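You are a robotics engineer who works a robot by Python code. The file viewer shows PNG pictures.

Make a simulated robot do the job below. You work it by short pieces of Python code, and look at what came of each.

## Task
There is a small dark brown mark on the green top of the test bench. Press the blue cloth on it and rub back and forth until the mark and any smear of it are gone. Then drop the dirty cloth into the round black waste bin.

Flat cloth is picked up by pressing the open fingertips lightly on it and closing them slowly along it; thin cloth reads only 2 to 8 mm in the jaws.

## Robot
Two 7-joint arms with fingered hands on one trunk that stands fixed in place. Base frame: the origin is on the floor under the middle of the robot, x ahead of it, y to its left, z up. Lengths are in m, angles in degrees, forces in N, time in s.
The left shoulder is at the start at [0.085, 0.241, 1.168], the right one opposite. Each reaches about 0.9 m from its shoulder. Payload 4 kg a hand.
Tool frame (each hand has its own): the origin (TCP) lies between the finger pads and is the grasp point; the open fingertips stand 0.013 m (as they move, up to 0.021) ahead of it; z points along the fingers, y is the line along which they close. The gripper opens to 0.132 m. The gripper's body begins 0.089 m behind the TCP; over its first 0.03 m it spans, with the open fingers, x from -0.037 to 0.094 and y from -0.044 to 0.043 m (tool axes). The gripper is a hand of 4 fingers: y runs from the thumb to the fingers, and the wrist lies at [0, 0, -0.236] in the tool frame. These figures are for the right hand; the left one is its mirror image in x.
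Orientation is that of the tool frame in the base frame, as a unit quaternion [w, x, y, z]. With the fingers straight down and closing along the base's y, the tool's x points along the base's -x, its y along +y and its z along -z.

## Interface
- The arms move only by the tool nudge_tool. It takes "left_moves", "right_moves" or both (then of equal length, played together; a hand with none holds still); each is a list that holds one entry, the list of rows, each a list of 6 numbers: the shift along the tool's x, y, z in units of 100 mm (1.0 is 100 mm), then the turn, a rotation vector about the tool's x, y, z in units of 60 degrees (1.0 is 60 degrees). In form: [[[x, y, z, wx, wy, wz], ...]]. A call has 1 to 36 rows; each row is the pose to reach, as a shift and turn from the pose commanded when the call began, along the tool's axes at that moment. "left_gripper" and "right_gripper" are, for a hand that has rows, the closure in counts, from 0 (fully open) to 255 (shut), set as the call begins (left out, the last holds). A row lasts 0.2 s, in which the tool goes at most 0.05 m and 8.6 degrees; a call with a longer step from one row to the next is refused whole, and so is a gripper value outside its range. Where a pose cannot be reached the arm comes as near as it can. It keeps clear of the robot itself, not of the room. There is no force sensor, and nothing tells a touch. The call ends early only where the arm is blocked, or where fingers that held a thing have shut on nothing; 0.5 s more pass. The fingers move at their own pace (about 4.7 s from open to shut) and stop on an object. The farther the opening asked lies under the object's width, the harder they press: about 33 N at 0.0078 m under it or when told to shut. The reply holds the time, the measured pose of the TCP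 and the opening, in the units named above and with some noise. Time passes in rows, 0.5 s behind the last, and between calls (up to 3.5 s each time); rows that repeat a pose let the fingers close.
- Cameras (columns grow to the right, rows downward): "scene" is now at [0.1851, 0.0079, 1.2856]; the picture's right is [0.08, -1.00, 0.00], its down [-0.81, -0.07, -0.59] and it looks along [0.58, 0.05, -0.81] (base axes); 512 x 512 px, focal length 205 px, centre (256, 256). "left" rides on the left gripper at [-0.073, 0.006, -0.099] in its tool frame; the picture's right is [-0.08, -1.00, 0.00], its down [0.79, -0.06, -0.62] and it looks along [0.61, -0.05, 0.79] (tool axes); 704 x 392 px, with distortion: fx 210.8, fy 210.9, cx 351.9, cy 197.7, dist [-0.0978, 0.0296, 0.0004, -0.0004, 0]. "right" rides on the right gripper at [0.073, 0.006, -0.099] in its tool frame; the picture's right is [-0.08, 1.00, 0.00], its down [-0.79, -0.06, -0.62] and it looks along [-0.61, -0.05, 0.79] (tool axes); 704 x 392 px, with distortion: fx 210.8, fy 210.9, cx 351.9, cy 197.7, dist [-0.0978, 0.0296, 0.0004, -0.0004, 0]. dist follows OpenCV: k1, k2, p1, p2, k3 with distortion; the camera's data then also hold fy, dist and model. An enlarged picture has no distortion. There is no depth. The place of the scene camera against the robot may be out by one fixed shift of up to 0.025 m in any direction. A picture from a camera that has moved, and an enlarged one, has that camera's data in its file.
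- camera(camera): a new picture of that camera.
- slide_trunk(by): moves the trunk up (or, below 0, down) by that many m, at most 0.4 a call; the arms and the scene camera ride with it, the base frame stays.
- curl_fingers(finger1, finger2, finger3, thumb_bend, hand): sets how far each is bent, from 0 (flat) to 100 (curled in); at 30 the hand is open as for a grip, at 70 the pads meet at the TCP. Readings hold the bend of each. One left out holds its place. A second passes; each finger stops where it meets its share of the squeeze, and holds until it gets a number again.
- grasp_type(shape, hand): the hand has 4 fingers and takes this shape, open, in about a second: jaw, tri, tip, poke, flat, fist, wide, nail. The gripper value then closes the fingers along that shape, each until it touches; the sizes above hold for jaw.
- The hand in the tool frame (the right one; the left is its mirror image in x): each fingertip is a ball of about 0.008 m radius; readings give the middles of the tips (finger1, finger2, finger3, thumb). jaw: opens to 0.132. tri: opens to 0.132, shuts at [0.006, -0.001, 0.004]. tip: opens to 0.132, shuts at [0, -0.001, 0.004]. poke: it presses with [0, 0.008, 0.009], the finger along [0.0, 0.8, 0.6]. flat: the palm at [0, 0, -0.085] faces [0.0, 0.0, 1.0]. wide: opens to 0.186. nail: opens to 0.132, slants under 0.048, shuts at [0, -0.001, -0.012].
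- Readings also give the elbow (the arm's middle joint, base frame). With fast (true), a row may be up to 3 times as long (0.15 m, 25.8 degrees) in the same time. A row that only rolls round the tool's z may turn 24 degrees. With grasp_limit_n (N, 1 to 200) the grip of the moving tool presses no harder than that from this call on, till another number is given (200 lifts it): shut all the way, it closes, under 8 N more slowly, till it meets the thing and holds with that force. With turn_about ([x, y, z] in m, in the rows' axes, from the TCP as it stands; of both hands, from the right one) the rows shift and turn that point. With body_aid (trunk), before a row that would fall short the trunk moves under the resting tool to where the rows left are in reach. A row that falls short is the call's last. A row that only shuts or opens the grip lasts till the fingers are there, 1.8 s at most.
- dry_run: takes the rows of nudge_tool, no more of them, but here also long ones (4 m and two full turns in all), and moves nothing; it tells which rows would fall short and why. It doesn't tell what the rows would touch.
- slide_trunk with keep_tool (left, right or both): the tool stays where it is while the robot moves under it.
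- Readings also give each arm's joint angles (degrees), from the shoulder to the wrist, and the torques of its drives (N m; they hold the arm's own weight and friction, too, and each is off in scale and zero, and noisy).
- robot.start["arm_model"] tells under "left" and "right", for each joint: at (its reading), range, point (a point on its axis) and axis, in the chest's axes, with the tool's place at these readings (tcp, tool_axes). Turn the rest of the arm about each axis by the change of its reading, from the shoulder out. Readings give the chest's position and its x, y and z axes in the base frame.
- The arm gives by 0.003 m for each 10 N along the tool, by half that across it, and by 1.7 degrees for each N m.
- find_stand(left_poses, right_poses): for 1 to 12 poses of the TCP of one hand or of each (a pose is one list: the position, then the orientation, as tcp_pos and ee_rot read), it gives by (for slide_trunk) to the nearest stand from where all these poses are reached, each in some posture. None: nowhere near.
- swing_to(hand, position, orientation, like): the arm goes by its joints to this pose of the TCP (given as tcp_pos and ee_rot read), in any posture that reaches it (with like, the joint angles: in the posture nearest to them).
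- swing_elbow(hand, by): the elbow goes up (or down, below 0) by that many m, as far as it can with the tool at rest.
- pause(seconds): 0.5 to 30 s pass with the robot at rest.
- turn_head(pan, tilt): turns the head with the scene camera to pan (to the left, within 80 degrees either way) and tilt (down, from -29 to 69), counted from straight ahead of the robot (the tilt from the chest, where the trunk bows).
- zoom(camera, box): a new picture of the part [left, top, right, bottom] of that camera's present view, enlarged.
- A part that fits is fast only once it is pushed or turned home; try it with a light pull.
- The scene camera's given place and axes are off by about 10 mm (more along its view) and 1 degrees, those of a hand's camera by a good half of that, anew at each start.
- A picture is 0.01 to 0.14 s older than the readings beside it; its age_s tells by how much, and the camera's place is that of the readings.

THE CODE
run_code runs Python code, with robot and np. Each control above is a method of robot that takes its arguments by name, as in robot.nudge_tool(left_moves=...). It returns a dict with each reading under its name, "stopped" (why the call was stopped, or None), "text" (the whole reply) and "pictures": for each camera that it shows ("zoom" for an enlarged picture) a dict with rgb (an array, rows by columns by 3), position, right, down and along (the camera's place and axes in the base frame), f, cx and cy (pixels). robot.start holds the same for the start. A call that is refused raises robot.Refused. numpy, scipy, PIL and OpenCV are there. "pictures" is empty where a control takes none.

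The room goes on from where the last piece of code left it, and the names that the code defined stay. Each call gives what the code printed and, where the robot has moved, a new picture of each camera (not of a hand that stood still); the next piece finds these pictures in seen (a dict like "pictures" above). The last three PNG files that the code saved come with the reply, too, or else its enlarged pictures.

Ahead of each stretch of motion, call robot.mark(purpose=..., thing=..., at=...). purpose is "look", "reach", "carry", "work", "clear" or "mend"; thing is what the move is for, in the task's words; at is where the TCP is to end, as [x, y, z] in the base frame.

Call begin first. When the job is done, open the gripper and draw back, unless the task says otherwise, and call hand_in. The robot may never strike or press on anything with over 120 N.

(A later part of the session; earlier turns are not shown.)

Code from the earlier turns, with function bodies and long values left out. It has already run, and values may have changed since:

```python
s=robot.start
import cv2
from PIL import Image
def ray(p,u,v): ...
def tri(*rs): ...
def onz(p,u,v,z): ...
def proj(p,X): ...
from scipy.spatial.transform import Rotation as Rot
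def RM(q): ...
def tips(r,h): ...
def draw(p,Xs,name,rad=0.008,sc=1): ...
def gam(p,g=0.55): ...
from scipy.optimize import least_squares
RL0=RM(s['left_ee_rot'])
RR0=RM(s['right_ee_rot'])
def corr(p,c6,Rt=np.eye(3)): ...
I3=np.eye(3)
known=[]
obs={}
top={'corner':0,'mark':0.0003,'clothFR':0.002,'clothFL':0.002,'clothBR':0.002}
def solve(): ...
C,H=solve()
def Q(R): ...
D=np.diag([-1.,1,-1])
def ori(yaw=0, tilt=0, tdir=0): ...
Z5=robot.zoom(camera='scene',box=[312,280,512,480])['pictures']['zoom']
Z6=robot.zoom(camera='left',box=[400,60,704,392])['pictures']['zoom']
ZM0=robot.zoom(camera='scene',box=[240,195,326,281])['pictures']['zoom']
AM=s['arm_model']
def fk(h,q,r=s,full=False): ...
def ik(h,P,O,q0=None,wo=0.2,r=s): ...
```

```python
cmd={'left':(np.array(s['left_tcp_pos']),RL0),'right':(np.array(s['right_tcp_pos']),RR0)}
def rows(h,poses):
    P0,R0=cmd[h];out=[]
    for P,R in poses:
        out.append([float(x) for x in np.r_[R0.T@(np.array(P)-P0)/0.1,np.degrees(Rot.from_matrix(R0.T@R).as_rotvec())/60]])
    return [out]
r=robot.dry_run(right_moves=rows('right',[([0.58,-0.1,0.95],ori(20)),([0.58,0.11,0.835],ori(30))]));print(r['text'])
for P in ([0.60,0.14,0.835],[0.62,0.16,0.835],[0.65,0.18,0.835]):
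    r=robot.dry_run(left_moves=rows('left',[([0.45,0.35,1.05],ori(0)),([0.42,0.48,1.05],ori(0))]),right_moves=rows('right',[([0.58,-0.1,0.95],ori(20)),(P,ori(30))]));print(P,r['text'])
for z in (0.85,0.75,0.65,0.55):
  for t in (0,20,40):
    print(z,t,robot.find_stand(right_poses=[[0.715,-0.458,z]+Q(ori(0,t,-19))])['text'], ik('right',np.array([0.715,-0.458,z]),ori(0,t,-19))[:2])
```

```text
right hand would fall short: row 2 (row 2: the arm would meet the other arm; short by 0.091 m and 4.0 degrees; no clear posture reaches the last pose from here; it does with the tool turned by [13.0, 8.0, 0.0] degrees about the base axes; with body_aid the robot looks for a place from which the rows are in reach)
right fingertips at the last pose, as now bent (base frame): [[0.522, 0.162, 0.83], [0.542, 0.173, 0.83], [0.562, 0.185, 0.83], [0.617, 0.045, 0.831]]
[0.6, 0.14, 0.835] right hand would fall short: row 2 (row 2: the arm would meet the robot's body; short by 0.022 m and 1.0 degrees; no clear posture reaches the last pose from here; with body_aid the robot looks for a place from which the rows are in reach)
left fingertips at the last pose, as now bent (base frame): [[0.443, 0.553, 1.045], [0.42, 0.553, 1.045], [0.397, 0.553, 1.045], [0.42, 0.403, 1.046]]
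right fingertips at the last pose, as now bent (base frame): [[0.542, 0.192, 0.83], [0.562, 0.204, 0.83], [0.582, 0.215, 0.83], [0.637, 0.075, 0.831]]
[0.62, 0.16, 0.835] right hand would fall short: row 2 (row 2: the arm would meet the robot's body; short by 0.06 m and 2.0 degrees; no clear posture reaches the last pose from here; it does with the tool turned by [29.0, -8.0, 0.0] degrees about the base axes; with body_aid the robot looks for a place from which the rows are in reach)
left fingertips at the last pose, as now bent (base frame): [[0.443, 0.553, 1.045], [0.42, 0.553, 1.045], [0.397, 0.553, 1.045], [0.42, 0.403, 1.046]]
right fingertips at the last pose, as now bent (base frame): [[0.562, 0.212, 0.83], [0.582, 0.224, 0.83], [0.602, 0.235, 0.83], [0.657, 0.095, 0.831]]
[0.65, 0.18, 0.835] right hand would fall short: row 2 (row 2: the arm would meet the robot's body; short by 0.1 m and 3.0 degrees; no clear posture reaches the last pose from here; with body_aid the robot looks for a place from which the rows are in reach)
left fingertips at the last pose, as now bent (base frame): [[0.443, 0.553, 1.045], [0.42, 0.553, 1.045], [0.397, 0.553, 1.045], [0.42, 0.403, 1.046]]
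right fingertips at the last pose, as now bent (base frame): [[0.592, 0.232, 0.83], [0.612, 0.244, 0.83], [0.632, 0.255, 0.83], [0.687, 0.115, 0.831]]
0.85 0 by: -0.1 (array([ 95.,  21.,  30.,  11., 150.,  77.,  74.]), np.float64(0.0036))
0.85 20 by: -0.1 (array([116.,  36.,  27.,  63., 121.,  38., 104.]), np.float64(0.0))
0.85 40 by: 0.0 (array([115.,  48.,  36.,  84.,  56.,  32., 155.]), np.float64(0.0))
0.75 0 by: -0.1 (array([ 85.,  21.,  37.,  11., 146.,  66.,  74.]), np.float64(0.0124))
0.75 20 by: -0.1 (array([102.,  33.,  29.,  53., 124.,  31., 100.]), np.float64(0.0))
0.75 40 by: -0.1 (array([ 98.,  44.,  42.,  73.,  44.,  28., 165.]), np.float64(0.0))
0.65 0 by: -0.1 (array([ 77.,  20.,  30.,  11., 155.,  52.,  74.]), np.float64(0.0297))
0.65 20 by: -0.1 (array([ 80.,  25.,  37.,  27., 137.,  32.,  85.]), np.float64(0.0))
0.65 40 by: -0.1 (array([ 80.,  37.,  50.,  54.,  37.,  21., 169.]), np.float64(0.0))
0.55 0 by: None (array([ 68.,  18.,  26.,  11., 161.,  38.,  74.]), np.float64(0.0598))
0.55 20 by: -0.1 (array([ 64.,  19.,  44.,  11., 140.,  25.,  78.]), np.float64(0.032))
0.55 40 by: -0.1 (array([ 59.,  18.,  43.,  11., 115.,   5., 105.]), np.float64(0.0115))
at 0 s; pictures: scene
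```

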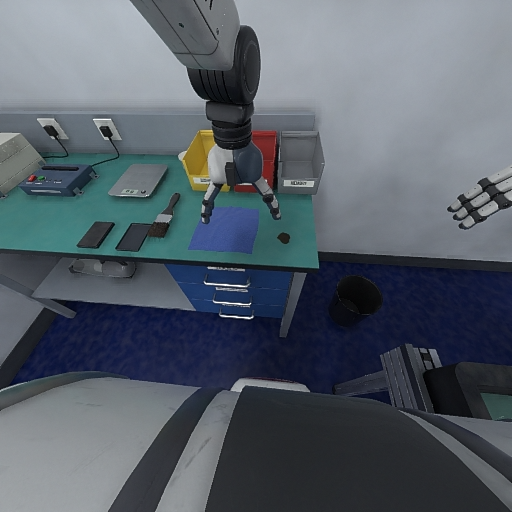

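```python
LA=[([0.45,0.35,1.05],ori(0)),([0.42,0.48,1.05],ori(0))]
import re
for P in ([0.60,0.13,0.835],[0.61,0.14,0.835],[0.62,0.15,0.835],[0.63,0.17,0.835]):
  for yaw in (60,):
    for t in (0,5,10,15,20,25):
        r=robot.dry_run(left_moves=rows('left',LA),right_moves=rows('right',[([0.58,-0.1,0.95],ori(yaw/2)),(P,ori(yaw,t,60))]))
        tx=r['text'].split('\n')[0]
        print(P,yaw,t,tx[:260])
        if 'short' not in tx: break
```

```text
[0.6, 0.13, 0.835] 60 0 right hand would fall short: row 2 (row 2: the arm would meet the robot's body; short by 0.011 m and 1.0 degrees; no clear posture reaches the last pose from here; it does with the tool turned by [29.0, 8.0, 0.0] degrees about the base axes; with body_aid the 
[0.6, 0.13, 0.835] 60 5 every row is in reach
[0.61, 0.14, 0.835] 60 0 right hand would fall short: row 2 (row 2: the arm would meet the robot's body; short by 0.033 m and 4.0 degrees; no clear posture reaches the last pose from here; with body_aid the robot looks for a place from which the rows are in reach)
[0.61, 0.14, 0.835] 60 5 right hand would fall short: row 2 (row 2: the arm would meet the robot's body; short by 0.011 m and 1.0 degrees; no clear posture reaches the last pose from here; with body_aid the robot looks for a place from which the rows are in reach)
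[0.61, 0.14, 0.835] 60 10 every row is in reach
[0.62, 0.15, 0.835] 60 0 right hand would fall short: row 2 (row 2: the arm would meet the robot's body; short by 0.046 m and 5.0 degrees; no clear posture reaches the last pose from here; with body_aid the robot looks for a place from which the rows are in reach)
[0.62, 0.15, 0.835] 60 5 right hand would fall short: row 2 (row 2: the arm would meet the robot's body; short by 0.023 m and 3.0 degrees; no clear posture reaches the last pose from here; with body_aid the robot looks for a place from which the rows are in reach)
[0.62, 0.15, 0.835] 60 10 every row is in reach
[0.63, 0.17, 0.835] 60 0 right hand would fall short: row 2 (row 2: the arm would meet the robot's body; short by 0.074 m and 8.0 degrees; no clear posture reaches the last pose from here; with body_aid the robot looks for a place from which the rows are in reach)
[0.63, 0.17, 0.835] 60 5 right hand would fall short: row 2 (row 2: the arm would meet the robot's body; short by 0.049 m and 5.0 degrees; no clear posture reaches the last pose from here; with body_aid the robot looks for a place from which the rows are in reach)
[0.63, 0.17, 0.835] 60 10 right hand would fall short: row 2 (row 2: the arm would meet the robot's body; short by 0.025 m and 3.0 degrees; no clear posture reaches the last pose from here; with body_aid the robot looks for a place from which the rows are in reach)
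[0.63, 0.17, 0.835] 60 15 every row is in reach
at 0 s; pictures: scene
```

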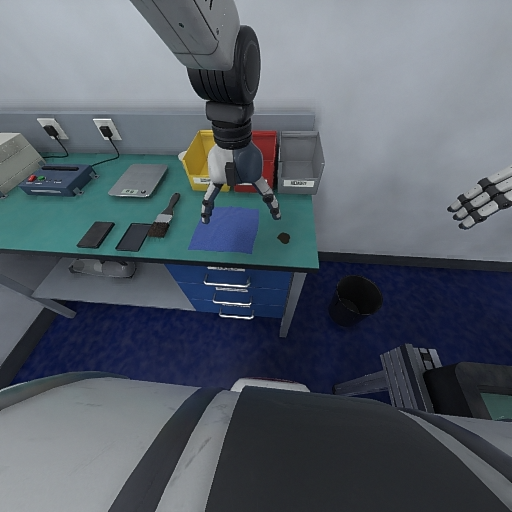

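```python
def dr(P,O):
    r=robot.dry_run(left_moves=rows('left',LA),right_moves=rows('right',[([0.58,-0.1,0.95],ori(30)),(P,O)]))
    tx=r['text'].split('\n')[0];m=re.search(r'row 2: (.*?); short by ([\d.]+)',tx)
    return (m.group(1)[-12:],m.group(2), 'trunk' in tx) if m else tx[:100]
for az in (15,30,45,60,75,90):
    print(az,dr([0.63,0.17,0.835],ori(az,8,az)))
for P in ([0.60,0.13,0.835],[0.61,0.14,0.835],[0.62,0.15,0.835],[0.64,0.14,0.835],[0.63,0.17,0.835]):
  for t in (0,5,10):
    print(P,t,robot.find_stand(left_poses=[[0.42,0.48,1.05]+Q(ori(0))],right_poses=[P+Q(ori(50,t,50))])['text'])
```

```text
15 ("robot's body", '0.05', False)
30 ("robot's body", '0.037', False)
45 ("robot's body", '0.037', False)
60 ("robot's body", '0.037', False)
75 ("robot's body", '0.037', False)
90 ("robot's body", '0.055', False)
[0.6, 0.13, 0.835] 0 by: None
[0.6, 0.13, 0.835] 5 by: None
[0.6, 0.13, 0.835] 10 by: None
[0.61, 0.14, 0.835] 0 by: None
[0.61, 0.14, 0.835] 5 by: None
[0.61, 0.14, 0.835] 10 by: None
[0.62, 0.15, 0.835] 0 by: None
[0.62, 0.15, 0.835] 5 by: None
[0.62, 0.15, 0.835] 10 by: None
[0.64, 0.14, 0.835] 0 by: None
[0.64, 0.14, 0.835] 5 by: None
[0.64, 0.14, 0.835] 10 by: None
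[0.63, 0.17, 0.835] 0 by: None
[0.63, 0.17, 0.835] 5 by: None
[0.63, 0.17, 0.835] 10 by: None
at 0 s; pictures: scene
```

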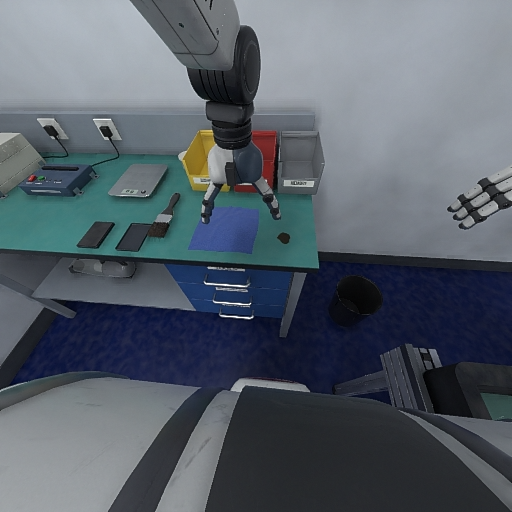

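```python
from scipy.spatial.transform import Slerp
def sm(t): 
    t=np.clip(t,0,1);return 0.5-0.5*np.cos(np.pi*t)
def lerp(A,B,u):
    return (np.array(A[0])*(1-u)+np.array(B[0])*u, Slerp([0,1],Rot.from_matrix([A[1],B[1]]))(float(np.clip(u,0,1))).as_matrix())
def line(A,B,n): return [lerp(A,B,sm((i+1)/n)) for i in range(n)]
rr=[robot.camera(camera='scene') for _ in range(3)]
print(list(rr[0].keys()));print([r.get('right_tcp_pos') for r in rr],[r.get('right_joint torques') for r in rr])
def level(O,f1,th):
    # roll about the tool's x so that finger1 and the thumb stand equally high
    from scipy.optimize import brentq
    g=lambda a:(O@Rot.from_euler('x',a).as_matrix()@(np.array(f1)-np.array(th)))[2]
    return O@Rot.from_euler('x',brentq(g,-0.5,0.5)).as_matrix()
G=np.array([0.635,0.158])
OG=level(ori(50,15,50),[0.023,0.05,0.0125],[0,-0.052,0.0115])
PRE=(np.r_[G+[-0.003,-0.006],0.878],OG)
n=20
RP=line(cmd['right'],PRE,n)
RP=[(P+np.array([0,0,0.035*np.sin(np.pi*sm((i+1)/n)**1.6)]),O) for i,(P,O) in enumerate(RP)]
LP=line(cmd['left'],([0.49,0.41,1.02],ori(0)),14);LP+=[LP[-1]]*(n-14)
ext=[(np.r_[G,0.842],OG),(np.array([0.62,0.088,0.83]),ori(50))]
r=robot.dry_run(left_moves=rows('left',LP+LP[-2:]),right_moves=rows('right',RP+ext));print(r['text'])
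print(np.array([p for p,_ in RP]).round(3), np.linalg.norm(np.diff([p for p,_ in RP],axis=0),axis=1).max())
```

```text
['stopped', 'text', 'taken', 'pictures']
[None, None, None] [None, None, None]
every row is in reach
left fingertips at the last pose, as now bent (base frame): [[0.513, 0.483, 1.015], [0.49, 0.483, 1.015], [0.467, 0.483, 1.015], [0.49, 0.333, 1.016]]
right fingertips at the last pose, as now bent (base frame): [[0.548, 0.117, 0.825], [0.563, 0.135, 0.825], [0.577, 0.153, 0.825], [0.677, 0.039, 0.826]]
[[ 0.513 -0.394  1.031]
 [ 0.515 -0.384  1.028]
 [ 0.519 -0.367  1.024]
 [ 0.524 -0.345  1.02 ]
 [ 0.53  -0.317  1.014]
 [ 0.537 -0.284  1.009]
 [ 0.545 -0.247  1.003]
 [ 0.554 -0.207  0.998]
 [ 0.563 -0.165  0.992]
 [ 0.572 -0.123  0.985]
 [ 0.582 -0.08   0.977]
 [ 0.591 -0.038  0.966]
 [ 0.599  0.002  0.953]
 [ 0.607  0.039  0.939]
 [ 0.614  0.072  0.923]
 [ 0.621  0.1    0.908]
 [ 0.625  0.122  0.896]
 [ 0.629  0.139  0.886]
 [ 0.631  0.149  0.88 ]
 [ 0.632  0.152  0.878]] 0.04474134346778857
at 0 s; pictures: scene
```

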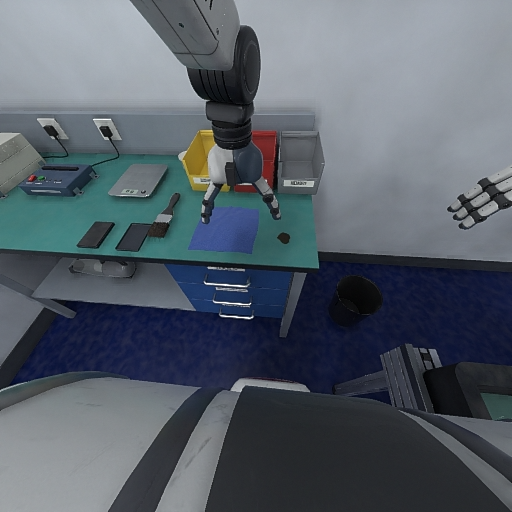

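```python
log=[]
def go(right=None,left=None,**kw):
    a={}
    if right is not None:a['right_moves']=rows('right',right)
    if left is not None:a['left_moves']=rows('left',left)
    r=robot.nudge_tool(**a,**kw)
    if right is not None:cmd['right']=(np.array(right[-1][0],float),right[-1][1])
    if left is not None:cmd['left']=(np.array(left[-1][0],float),left[-1][1])
    log.append(r);rep(r);return r
def rep(r):
    print('stopped',r['stopped'],'t',r['time_s'])
    for k in('right_tcp_pos','right_width','right_bend','right_fingertips','right_joint angles','right_joint torques','chest position'):print(k,r[k])
    print('err mm',((np.array(r['right_tcp_pos'])-cmd['right'][0])*1000).round(1),'deg',np.degrees(Rot.from_matrix(RM(r['right_ee_rot'])@cmd['right'][1].T).as_rotvec()).round(2))
    print('tips',tips(r,'right').round(4))
robot.mark(purpose='reach',thing='blue cloth',at=[0.635,0.158,0.845])
r1=go(RP,LP,right_gripper=90)
print(r1['text'])
```

```text
stopped None t 4.5
right_tcp_pos [0.6319, 0.1522, 0.878]
right_width 0.0847
right_bend [44.0, 44.0, 44.0, 44.0]
right_fingertips [[0.0225, 0.0497, 0.0054], [0.0, 0.0503, 0.0051], [-0.0227, 0.0503, 0.0048], [0.0001, -0.0524, 0.0035]]
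right_joint angles [107.1, -13.4, 55.0, 50.4, 126.3, 53.8, 92.5]
right_joint torques [25.81, 1.21, 5.17, -3.98, -0.03, -0.57, 0.1]
chest position [0.065, 0.0002, 1.17]
err mm [-0.1  0.2  0. ] deg [ 0.07  0.23 -0.06]
tips [[0.58   0.1681 0.8706]
 [0.5935 0.185  0.8767]
 [0.6076 0.2017 0.8828]
 [0.6728 0.1201 0.8708]]
time_s: 4.5
left_tcp_pos: [0.4919, 0.4097, 1.0188]
left_ee_rot: [0.0, 0.0, 1.0, 0.0]
left_width: 0.1317
left_shape: jaw
left_bend: [30.0, 30.0, 30.0, 30.0]
left_fingertips: [[-0.023, 0.0739, 0.0046], [0.0004, 0.0741, 0.0051], [0.022, 0.0742, 0.0055], [0.0001, -0.0754, 0.0048]]
left_joint angles: [163.3, 18.6, -13.4, 105.3, -14.8, -47.1, 80.0]
left_joint torques: [11.89, -5.45, 1.79, -5.07, -0.02, 0.02, 0.11]
left_elbow: [0.246, 0.3589, 1.4465]
right_tcp_pos: [0.6319, 0.1522, 0.878]
right_ee_rot: [0.102, -0.422, 0.896, 0.088]
right_width: 0.0847
right_shape: jaw
right_bend: [44.0, 44.0, 44.0, 44.0]
right_fingertips: [[0.0225, 0.0497, 0.0054], [0.0, 0.0503, 0.0051], [-0.0227, 0.0503, 0.0048], [0.0001, -0.0524, 0.0035]]
right_joint angles: [107.1, -13.4, 55.0, 50.4, 126.3, 53.8, 92.5]
right_joint torques: [25.81, 1.21, 5.17, -3.98, -0.03, -0.57, 0.1]
right_elbow: [0.4149, -0.1368, 1.205]
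left joints allow a turn about the tool's z of: [290.0, -140.0]
right joints allow a turn about the tool's z of: [20.0, -270.0]
trunk travel left (down, up): [-0.181, 0.17]
chest position: [0.065, 0.0002, 1.17]
chest axes: [[0.9911, 0.0, -0.1335], [0.0, 1.0, 0.0], [0.1335, 0.0, 0.9911]]
head pan, tilt: [4.7, 54.2]
at 5 s; pictures: scene, right, left
```

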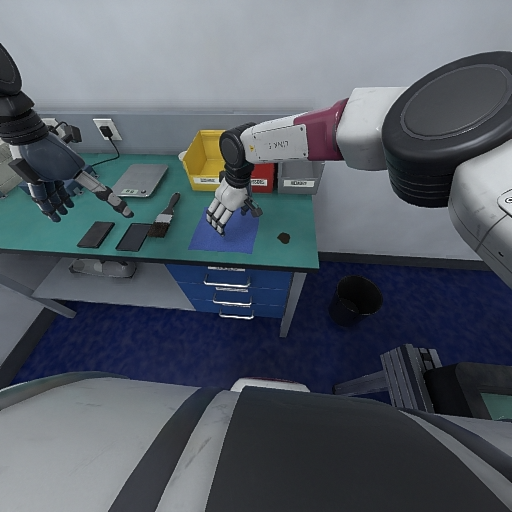

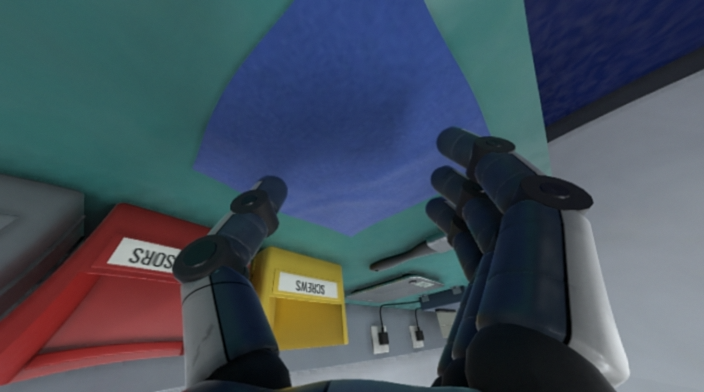

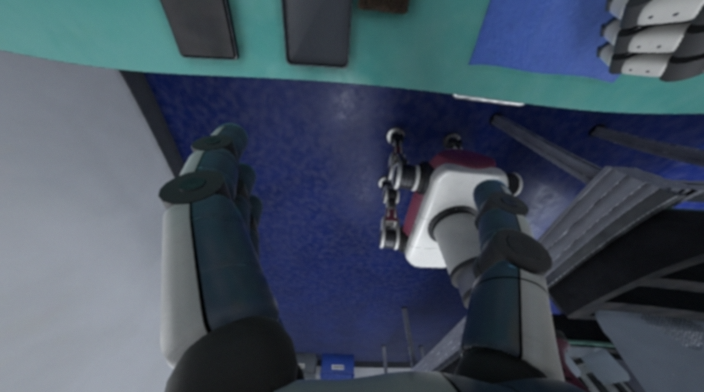

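```python
S1=dict(seen)
ZR1=robot.zoom(camera='right',box=[170,40,550,250])['pictures']['zoom']
ZL1=robot.zoom(camera='left',box=[430,0,660,125])['pictures']['zoom']
ZS1=robot.zoom(camera='scene',box=[180,170,276,266])['pictures']['zoom']
RR1=RM(r1['right_ee_rot']);RL1=RM(r1['left_ee_rot'])
cs=[[0.5485,0.0829,0.8231],[0.5509,0.279,0.8231],[0.7445,0.079,0.8233]]
def draw2(p,name,sc=2,r=None):
    im=cv2.resize(gam(p,0.7)['rgb'],None,fx=sc,fy=sc,interpolation=cv2.INTER_CUBIC)
    for X,rad in [(c,0.001) for c in cs]+[(t,0.008) for t in tips(r,'right')]:
        u=proj(p,X);d=(np.array(X)-p['position'])@p['along']
        cv2.circle(im,(int(round((u[0])*sc)),int(round((u[1])*sc))),max(2,int(round(rad*p['f']/d*sc))),(255,0,0),1)
    Image.fromarray(im).save(name)
draw2(corr(ZR1,C[2],RR1),'a.png',r=r1);draw2(corr(ZL1,C[1],RL1),'b.png',r=r1);draw2(corr(ZS1,C[0]),'c.png',r=r1)
```

```text
at 5 s; pictures: a.png, b.png, c.png
```

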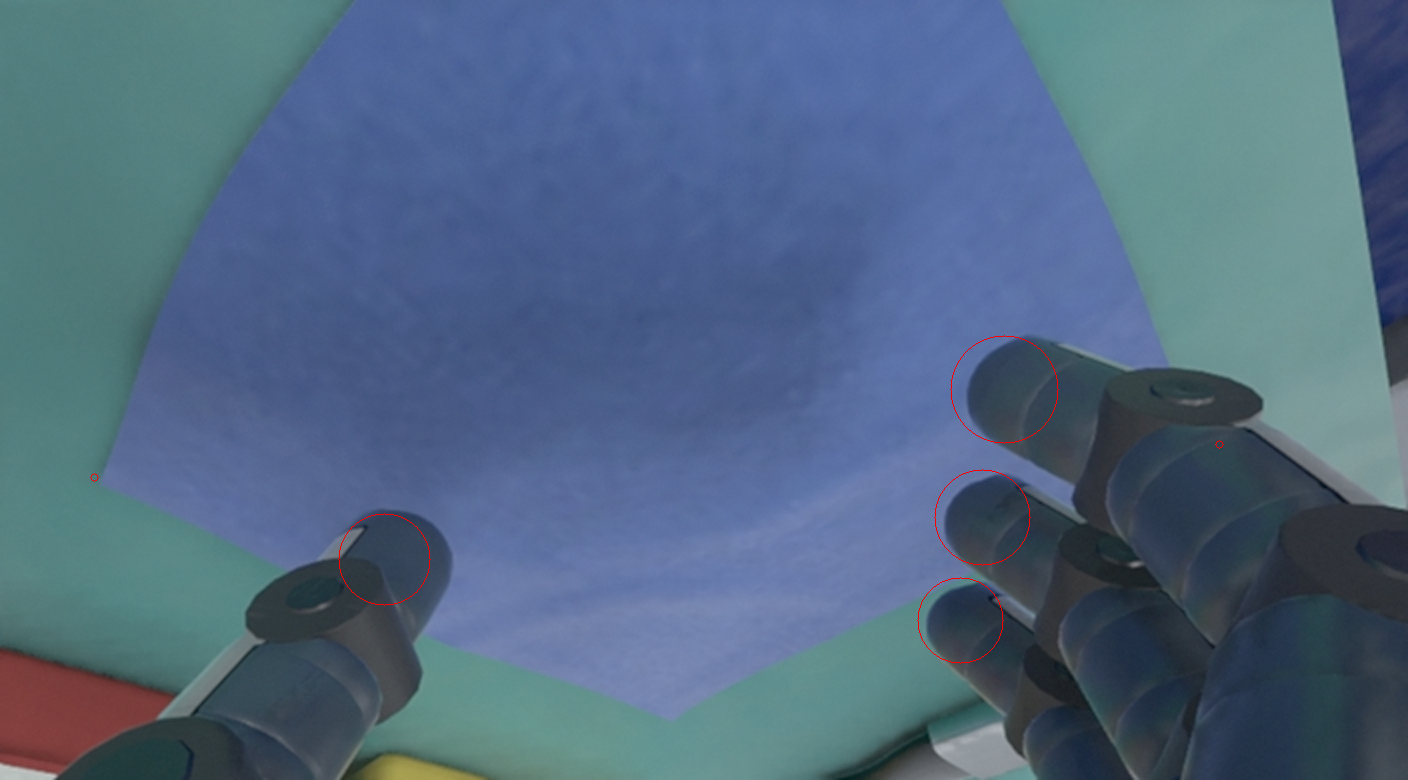

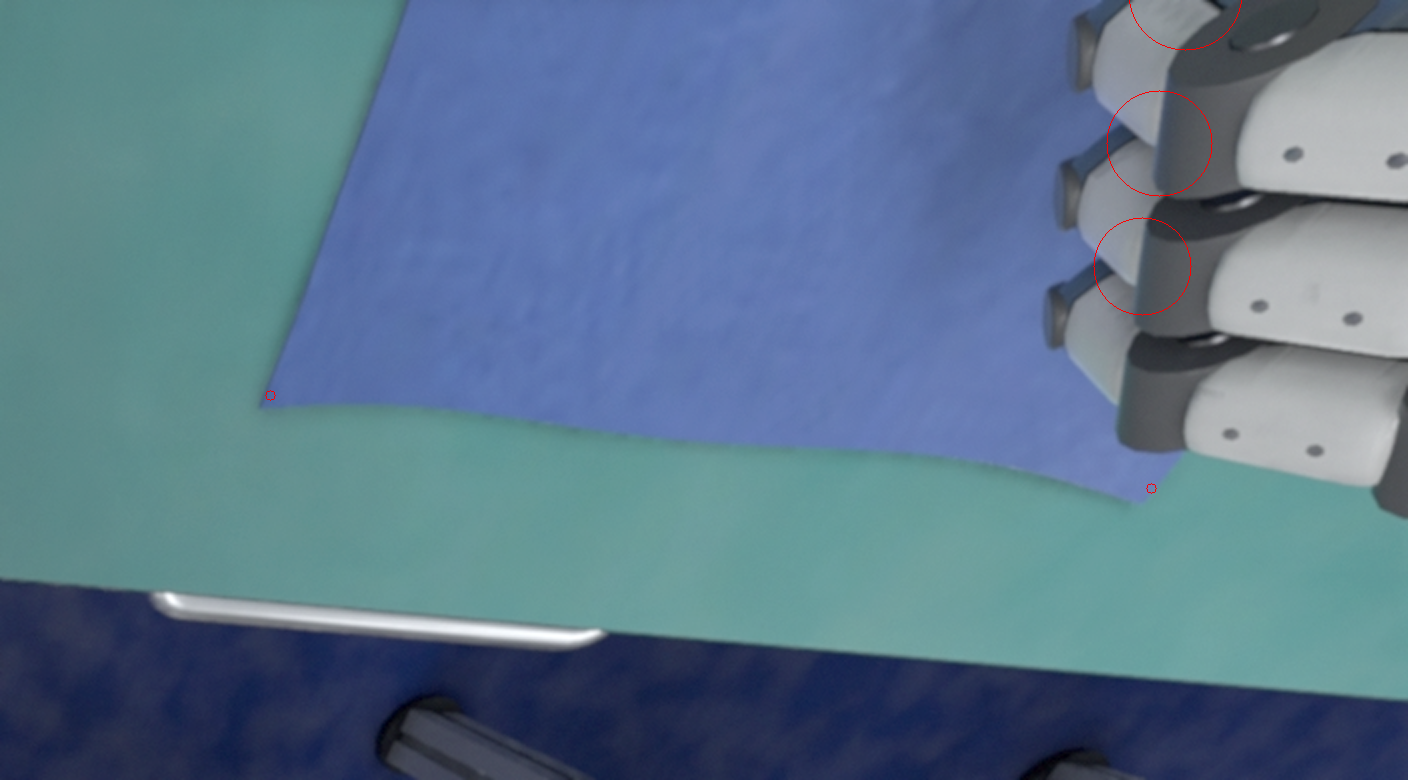

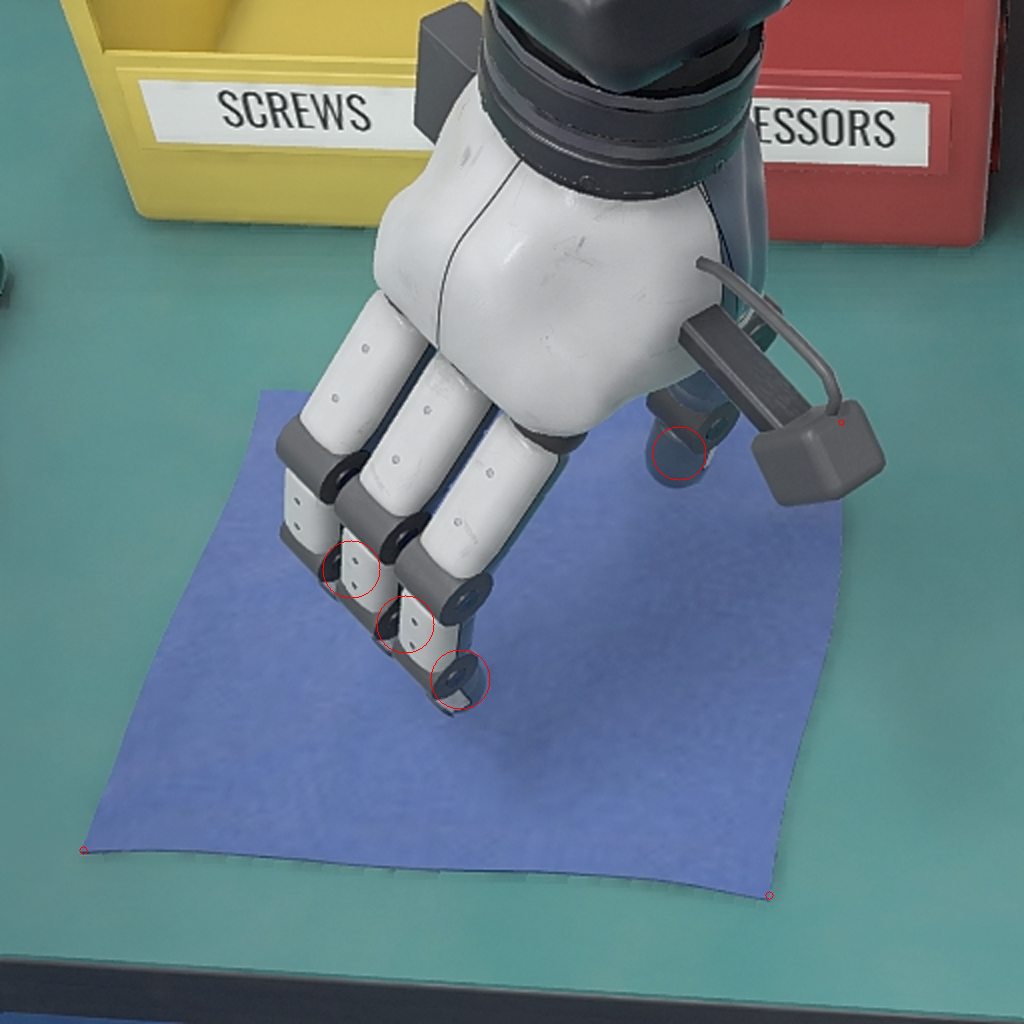

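```python
obs['clothBR'].append((2,ZR1,RR1,(102/2,484/2),2))
obs['clothBL']=[(2,ZR1,RR1,(671/2,720/2),2),(0,ZS1,I3,(260/2,391/2),1.5)];top['clothBL']=0.002
obs['clothFL'].append((1,ZL1,RL1,(259/2,408/2),4));obs['clothFR'].append((1,ZL1,RL1,(1143/2,504/2),4))
T1=tips(r1,'right')
for X,uv in zip(T1,[(1022,390),(994,522),(970,624),(400,557)]): known.append((2,ZR1,RR1,X,np.array(uv)/2,4))
known.append((0,ZS1,I3,T1[3],np.array([678,456])/2,2))
C,H=solve()
```

```text
cost 15.147434698458591 104
[[ 0.0013  0.0176  0.0191]
 [ 0.0039  0.0104  0.0002]
 [-0.003  -0.0035  0.0024]] [[ 1.53 -0.68  0.5 ]
 [-0.2   0.21  0.01]
 [ 0.72 -0.38  0.49]]
h 0.820908315442874 0.0012373441358405595
corner [ 0.515  -0.1093  0.8205]
clothFR [0.5489 0.0829 0.823 ]
mark [ 0.6203 -0.01    0.8212]
clothFL [0.5504 0.2796 0.8229]
clothBR [0.7462 0.08   0.8233]
bin [ 0.7228 -0.4587  0.282 ]
clothBL [0.75   0.2768 0.8229]
[ 0.2  0.5 -0.2 -0.1 -0.6 -1.4  0.2  0.6  0.5 -0.5  0.8  0.   1.  -0.2
  1.1  1.  -0.2  0.3 -0.2  0.3  0.2 -0.6  0.2 -0.2 -0.7  0.4  0.3 -0.
  0.1  0.1 -1.3  0.1 -0.7 -0.5 -0.5 -0.5 -1.   0.4  0.5 -0.1  0.6 -0.1
 -0.3 -0.   0.4  0.3 -0.4 -0.2 -0.2  0.2  0.2 -0.  -0.5 -0.  -0.8  0.1
 -0.4 -0.1 -0.1  0.6 -0.3  1.  -0.  -0.2  0.5 -0.2  0.1  0.5 -0.3 -0.
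 -0.5 -0.1 -0.4 -0.2 -0.  -0.1  0.3  0.1  0.2  0.1  0.1  0.2 -0.2  0.1
 -0.2 -0.   0.1  0.9  1.   1.6 -0.7  0.5  0.7  1.7  0.  -0.3  0.4  0.
 -0.5 -0.6  0.4  1.3 -0.7  0.9]
at 5 s; pictures: none, as the robot has not moved
```

```python
def jac(q,r):
    J=np.zeros((3,7));p0=fk('right',q,r)[0]
    for i in range(7):
        d=np.array(q,float);d[i]+=0.01;J[:,i]=(fk('right',d,r)[0]-p0)/np.radians(0.01)
    return J
def force(r,r0):
    J=jac(r['right_joint angles'],r);dt=np.array(r['right_joint torques'])-r0['right_joint torques']
    w=np.array([1,1,1.5,1.5,5,5,5])
    return -np.linalg.lstsq(J.T*w[:,None],dt*w,rcond=None)[0].round(1)
path=line(cmd['right'],(np.r_[G,0.8363],OG),7)
print(robot.dry_run(right_moves=rows('right',path))['text'])
r2=go(path)
print(force(r2,r1))
ZS2=robot.zoom(camera='scene',box=[180,170,276,266])['pictures']['zoom']
```

```text
every row is in reach
right fingertips at the last pose, as now bent (base frame): [[0.582, 0.173, 0.829], [0.596, 0.19, 0.835], [0.61, 0.207, 0.841], [0.675, 0.126, 0.829]]
stopped None t 7.1
right_tcp_pos [0.6352, 0.157, 0.8383]
right_width 0.0846
right_bend [44.0, 44.0, 44.0, 44.0]
right_fingertips [[0.0225, 0.0497, 0.0054], [0.0, 0.0503, 0.0051], [-0.0227, 0.0503, 0.0048], [0.0001, -0.0524, 0.0035]]
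right_joint angles [91.8, -11.5, 78.1, 45.0, 95.9, 63.0, 95.5]
right_joint torques [24.06, -1.1, 5.09, -0.92, -0.02, -0.35, 0.07]
chest position [0.0645, 0.0001, 1.1701]
err mm [ 0.2 -1.   2. ] deg [-0.04 -0.08 -0.1 ]
tips [[0.5833 0.1729 0.8306]
 [0.5968 0.1899 0.8367]
 [0.6109 0.2066 0.8429]
 [0.6761 0.1248 0.8314]]
[ 1.9 -1.4  2.5]
at 7 s; pictures: scene, right, 099_zoom.png
```

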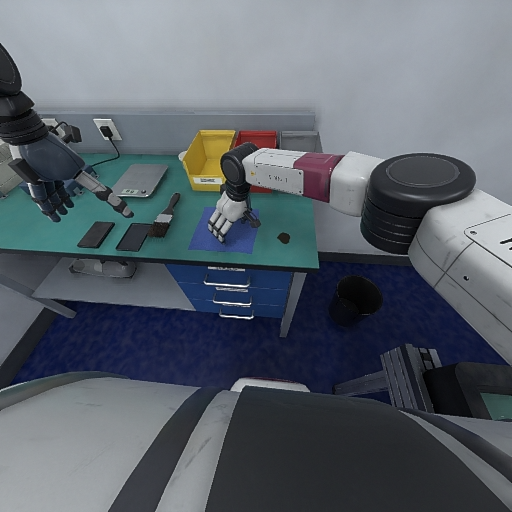

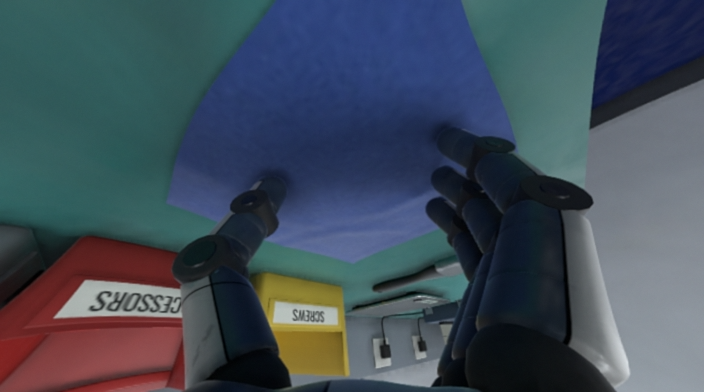

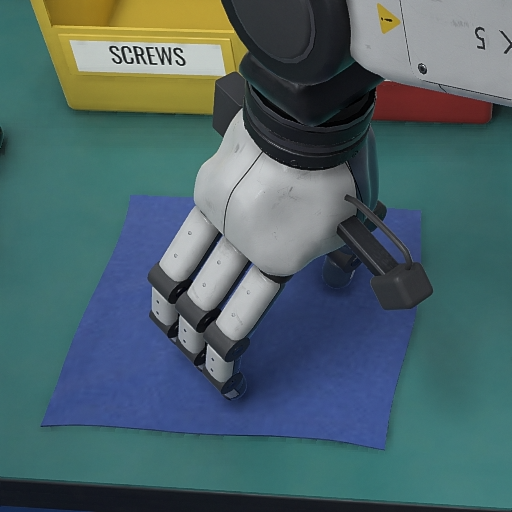

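```python
ZR2=robot.zoom(camera='right',box=[170,40,550,250])['pictures']['zoom']
ZL2=robot.zoom(camera='left',box=[430,0,660,125])['pictures']['zoom']
RR2=RM(r2['right_ee_rot'])
print(ZR1['position'],ZR2['position'],ZS1['position'],ZS2['position'],ZL1['position'],ZL2['position'])
# hand camera's true shift from the cloth's texture
def gray(p):
    g=cv2.cvtColor(p['rgb'],cv2.COLOR_RGB2GRAY).astype(np.float32);g=cv2.GaussianBlur(g,(0,0),1.2);return g/(cv2.GaussianBlur(g,(0,0),8)+1)
def ortho(p,xs,ys,z,img=None):
    X,Y=np.meshgrid(xs,ys,indexing='ij');P=np.stack([X,Y,np.full_like(X,z)],-1)
    u=proj(p,P).astype(np.float32)
    return cv2.remap(p['rgb'] if img is None else img,u[0],u[1],cv2.INTER_CUBIC)
xs=np.arange(0.77,0.50,-0.0005);ys=np.arange(0.30,0.06,-0.0005)
A=ortho(corr(ZR1,C[2],RR1),xs,ys,0.823);B=ortho(corr(ZR2,C[2],RR2),xs,ys,0.823)
Image.fromarray((255*(np.hstack([A,B])/255.)**0.6).astype(np.uint8)).save('a.png')
draw2(corr(ZR2,C[2],RR2),'b.png',r=r2);draw2(corr(ZL2,C[1],RL1),'c.png',r=r2)
```

```text
[0.5695 0.0785 0.9557] [0.5735 0.0829 0.9152] [0.1851 0.008  1.2856] [0.1846 0.0079 1.2858] [0.5657 0.4144 1.117 ] [0.5652 0.4144 1.1172]
at 7 s; pictures: a.png, b.png, c.png
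```

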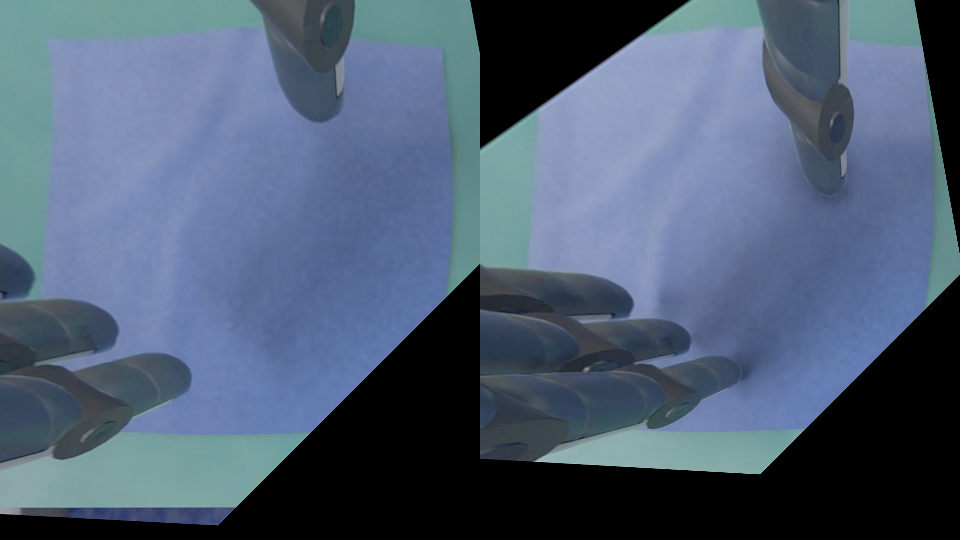

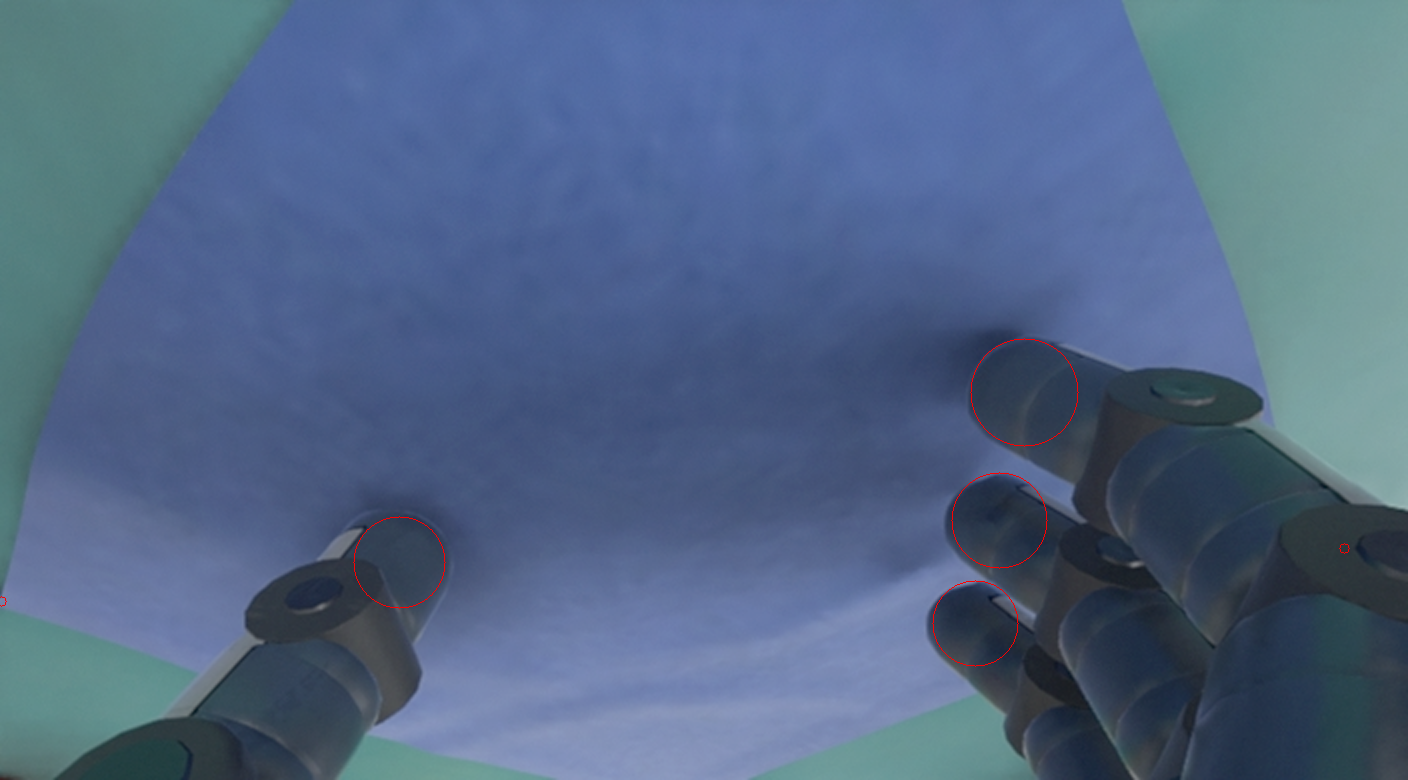

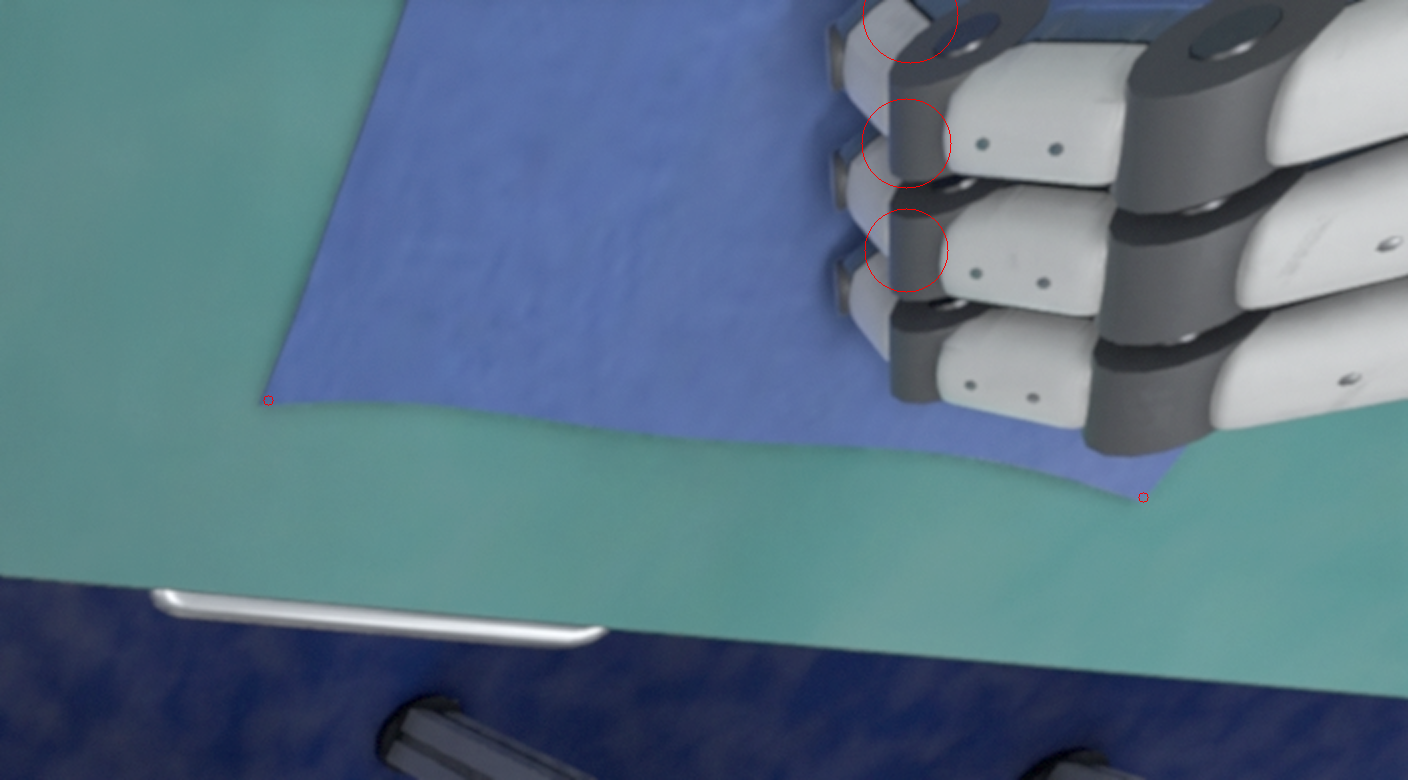

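```python
def shift(a,b,box):
    x0,y0,x1,y1=box
    ga=cv2.cvtColor(a,cv2.COLOR_RGB2GRAY).astype(np.float32)[y0:y1,x0:x1];gb=cv2.cvtColor(b,cv2.COLOR_RGB2GRAY).astype(np.float32)[y0:y1,x0:x1]
    W=np.eye(2,3,dtype=np.float32);c,W=cv2.findTransformECC(ga,gb,W,cv2.MOTION_TRANSLATION,(3,200,1e-6),None,3);return round(c,3),W[:,2].round(2)
for n_,b in dict(thumb=(110,285,220,360),f1=(560,175,640,230),f3=(500,320,580,385)).items():print(n_,shift(ZR1['rgb'],ZR2['rgb'],b))
ga,gb=gray({'rgb':A}),gray({'rgb':B})
src=[];dst=[]
for y in range(150,420,30):
  for x in range(130,450,30):
    t=ga[y-22:y+22,x-22:x+22];w=gb[y-30:y+30,x-30:x+30]
    m=cv2.matchTemplate(w,t,cv2.TM_CCOEFF_NORMED);m=cv2.resize(m,None,fx=9,fy=9,interpolation=cv2.INTER_CUBIC);_,mx,_,l=cv2.minMaxLoc(m)
    if mx>0.6: src.append((x,y));dst.append((x+(l[0]-4)/9-8,y+(l[1]-4)/9-8))
M,inl=cv2.estimateAffinePartial2D(np.float32(src),np.float32(dst),ransacReprojThreshold=1.0);print(len(src),inl.sum(),M)
print(fk('right',r1['right_joint angles'],r1)[0],fk('right',r2['right_joint angles'],r2)[0]);print(r2['text'])
```

```text
thumb (0.972, array([-0.43,  0.  ], dtype=float32))
f1 (0.977, array([-0.27, -0.07], dtype=float32))
f3 (0.972, array([0.05, 0.16], dtype=float32))
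65 47 [[ 9.89171570e-01 -2.23776242e-04  5.92221958e+00]
 [ 2.23776242e-04  9.89171570e-01  1.25968319e+00]]
[0.63269067 0.15172145 0.8779058 ] [0.63535076 0.15674996 0.83789074]
time_s: 7.1
left_tcp_pos: [0.4914, 0.4096, 1.0191]
left_ee_rot: [0.0, 0.0, 1.0, 0.0]
left_width: 0.1317
left_shape: jaw
left_bend: [30.0, 30.0, 30.0, 30.0]
left_fingertips: [[-0.023, 0.0739, 0.0046], [0.0004, 0.0741, 0.0051], [0.022, 0.0742, 0.0055], [0.0001, -0.0754, 0.0048]]
left_joint angles: [163.3, 18.6, -13.4, 105.3, -14.8, -47.1, 79.9]
left_joint torques: [12.08, -5.42, 1.81, -5.15, -0.04, 0.04, 0.13]
left_elbow: [0.2428, 0.3599, 1.4511]
right_tcp_pos: [0.6352, 0.157, 0.8383]
right_ee_rot: [0.104, -0.422, 0.896, 0.086]
right_width: 0.0846
right_shape: jaw
right_bend: [44.0, 44.0, 44.0, 44.0]
right_fingertips: [[0.0225, 0.0497, 0.0054], [0.0, 0.0503, 0.0051], [-0.0227, 0.0503, 0.0048], [0.0001, -0.0524, 0.0035]]
right_joint angles: [91.8, -11.5, 78.1, 45.0, 95.9, 63.0, 95.5]
right_joint torques: [24.06, -1.1, 5.09, -0.92, -0.02, -0.35, 0.07]
right_elbow: [0.4141, -0.1454, 1.1274]
right joints allow a turn about the tool's z of: [80.0, -260.0]
trunk travel left (down, up): [-0.181, 0.17]
chest position: [0.0645, 0.0001, 1.1701]
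chest axes: [[0.9911, 0.0, -0.1329], [0.0, 1.0, 0.0001], [0.1329, -0.0001, 0.9911]]
head pan, tilt: [4.7, 54.2]
at 7 s; pictures: none, as the robot has not moved
```

```python
path=[];n=10
for i in range(15):
    u=sm((i+1)/n);w=max(0.0846-0.028*0.2*(i+1),0.004)
    f1=np.array([0.023,w/2+0.008,0.005]);th=np.array([0,-w/2-0.010,0.004+0.001*u])
    O=level(ori(50,15*(1-u),50),f1,th)
    xy=G*(1-u)+np.array([0.622,0.086])*u
    path.append((np.r_[xy,0.8283-(O@f1)[2]],O))
print(np.array([p for p,_ in path]).round(4))
t=robot.dry_run(right_moves=rows('right',path))['text'];print(t)
if 'every row' in t:
    robot.mark(purpose='reach',thing='blue cloth',at=[0.622,0.086,0.835])
    r3=go(path,right_gripper=255)
    print(force(r3,r1))
    ZS3=robot.zoom(camera='scene',box=[200,175,310,285])['pictures']['zoom']
```

```text
[[0.6347 0.1562 0.8356]
 [0.6338 0.1511 0.8355]
 [0.6323 0.1432 0.8352]
 [0.6305 0.1331 0.8349]
 [0.6285 0.122  0.8346]
 [0.6265 0.1109 0.8342]
 [0.6247 0.1008 0.8338]
 [0.6232 0.0929 0.8335]
 [0.6223 0.0878 0.8334]
 [0.622  0.086  0.8333]
 [0.622  0.086  0.8333]
 [0.622  0.086  0.8333]
 [0.622  0.086  0.8333]
 [0.622  0.086  0.8333]
 [0.622  0.086  0.8333]]
every row is in reach
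right fingertips at the last pose, as now bent (base frame): [[0.568, 0.1, 0.829], [0.583, 0.118, 0.829], [0.598, 0.135, 0.829], [0.661, 0.052, 0.83]]
stopped None t 10.7
right_tcp_pos [0.6196, 0.0852, 0.8359]
right_width 0.0063
right_bend [67.0, 64.0, 71.0, 67.0]
right_fingertips [[0.0226, 0.0127, 0.0052], [0.0006, 0.0171, 0.0052], [-0.023, 0.0043, 0.0058], [0.0005, -0.0126, 0.0023]]
right_joint angles [93.9, -10.4, 74.9, 44.4, 98.0, 77.1, 94.3]
right_joint torques [25.26, 1.45, 4.07, -2.21, -0.49, -0.2, 0.14]
chest position [0.0645, 0.0002, 1.17]
err mm [-2.4 -0.8  2.6] deg [0.16 0.2  0.16]
tips [[0.5954 0.076  0.8308]
 [0.6061 0.0957 0.8308]
 [0.631  0.1056 0.8301]
 [0.6289 0.0768 0.8335]]
[0.3 1.6 1.9]
at 11 s; pictures: scene, right, 105_zoom.png
```

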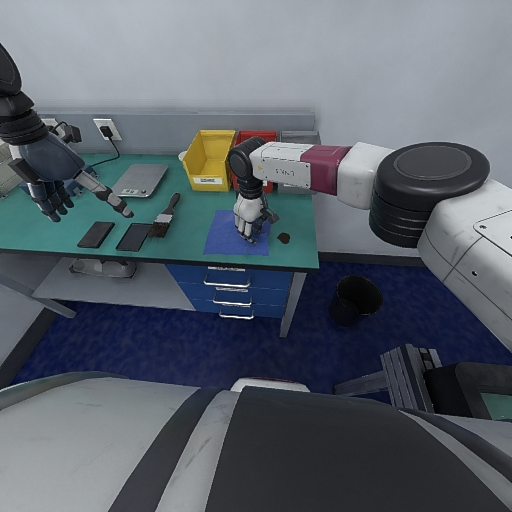

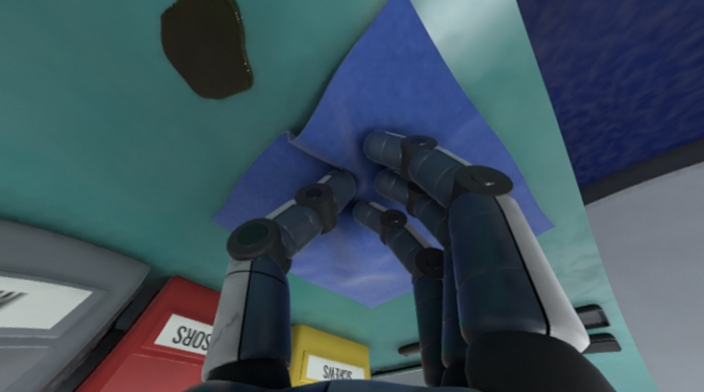

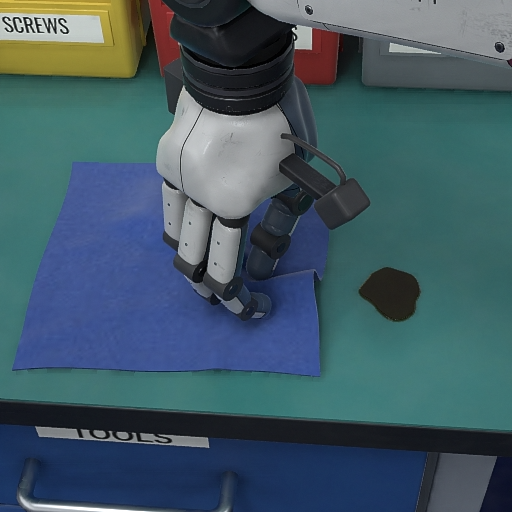

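```python
ZR3=robot.zoom(camera='right',box=[250,110,450,250])['pictures']['zoom']
ZL3=robot.zoom(camera='left',box=[500,0,704,110])['pictures']['zoom']
ZS3b=robot.zoom(camera='scene',box=[225,205,285,265])['pictures']['zoom']
draw(gam(ZR3,0.5),[],'a.png',sc=2);draw(gam(ZL3,0.6),[],'b.png',sc=2);draw(gam(ZS3b,0.6),[],'c.png',sc=2)
```

```text
at 11 s; pictures: a.png, b.png, c.png
```

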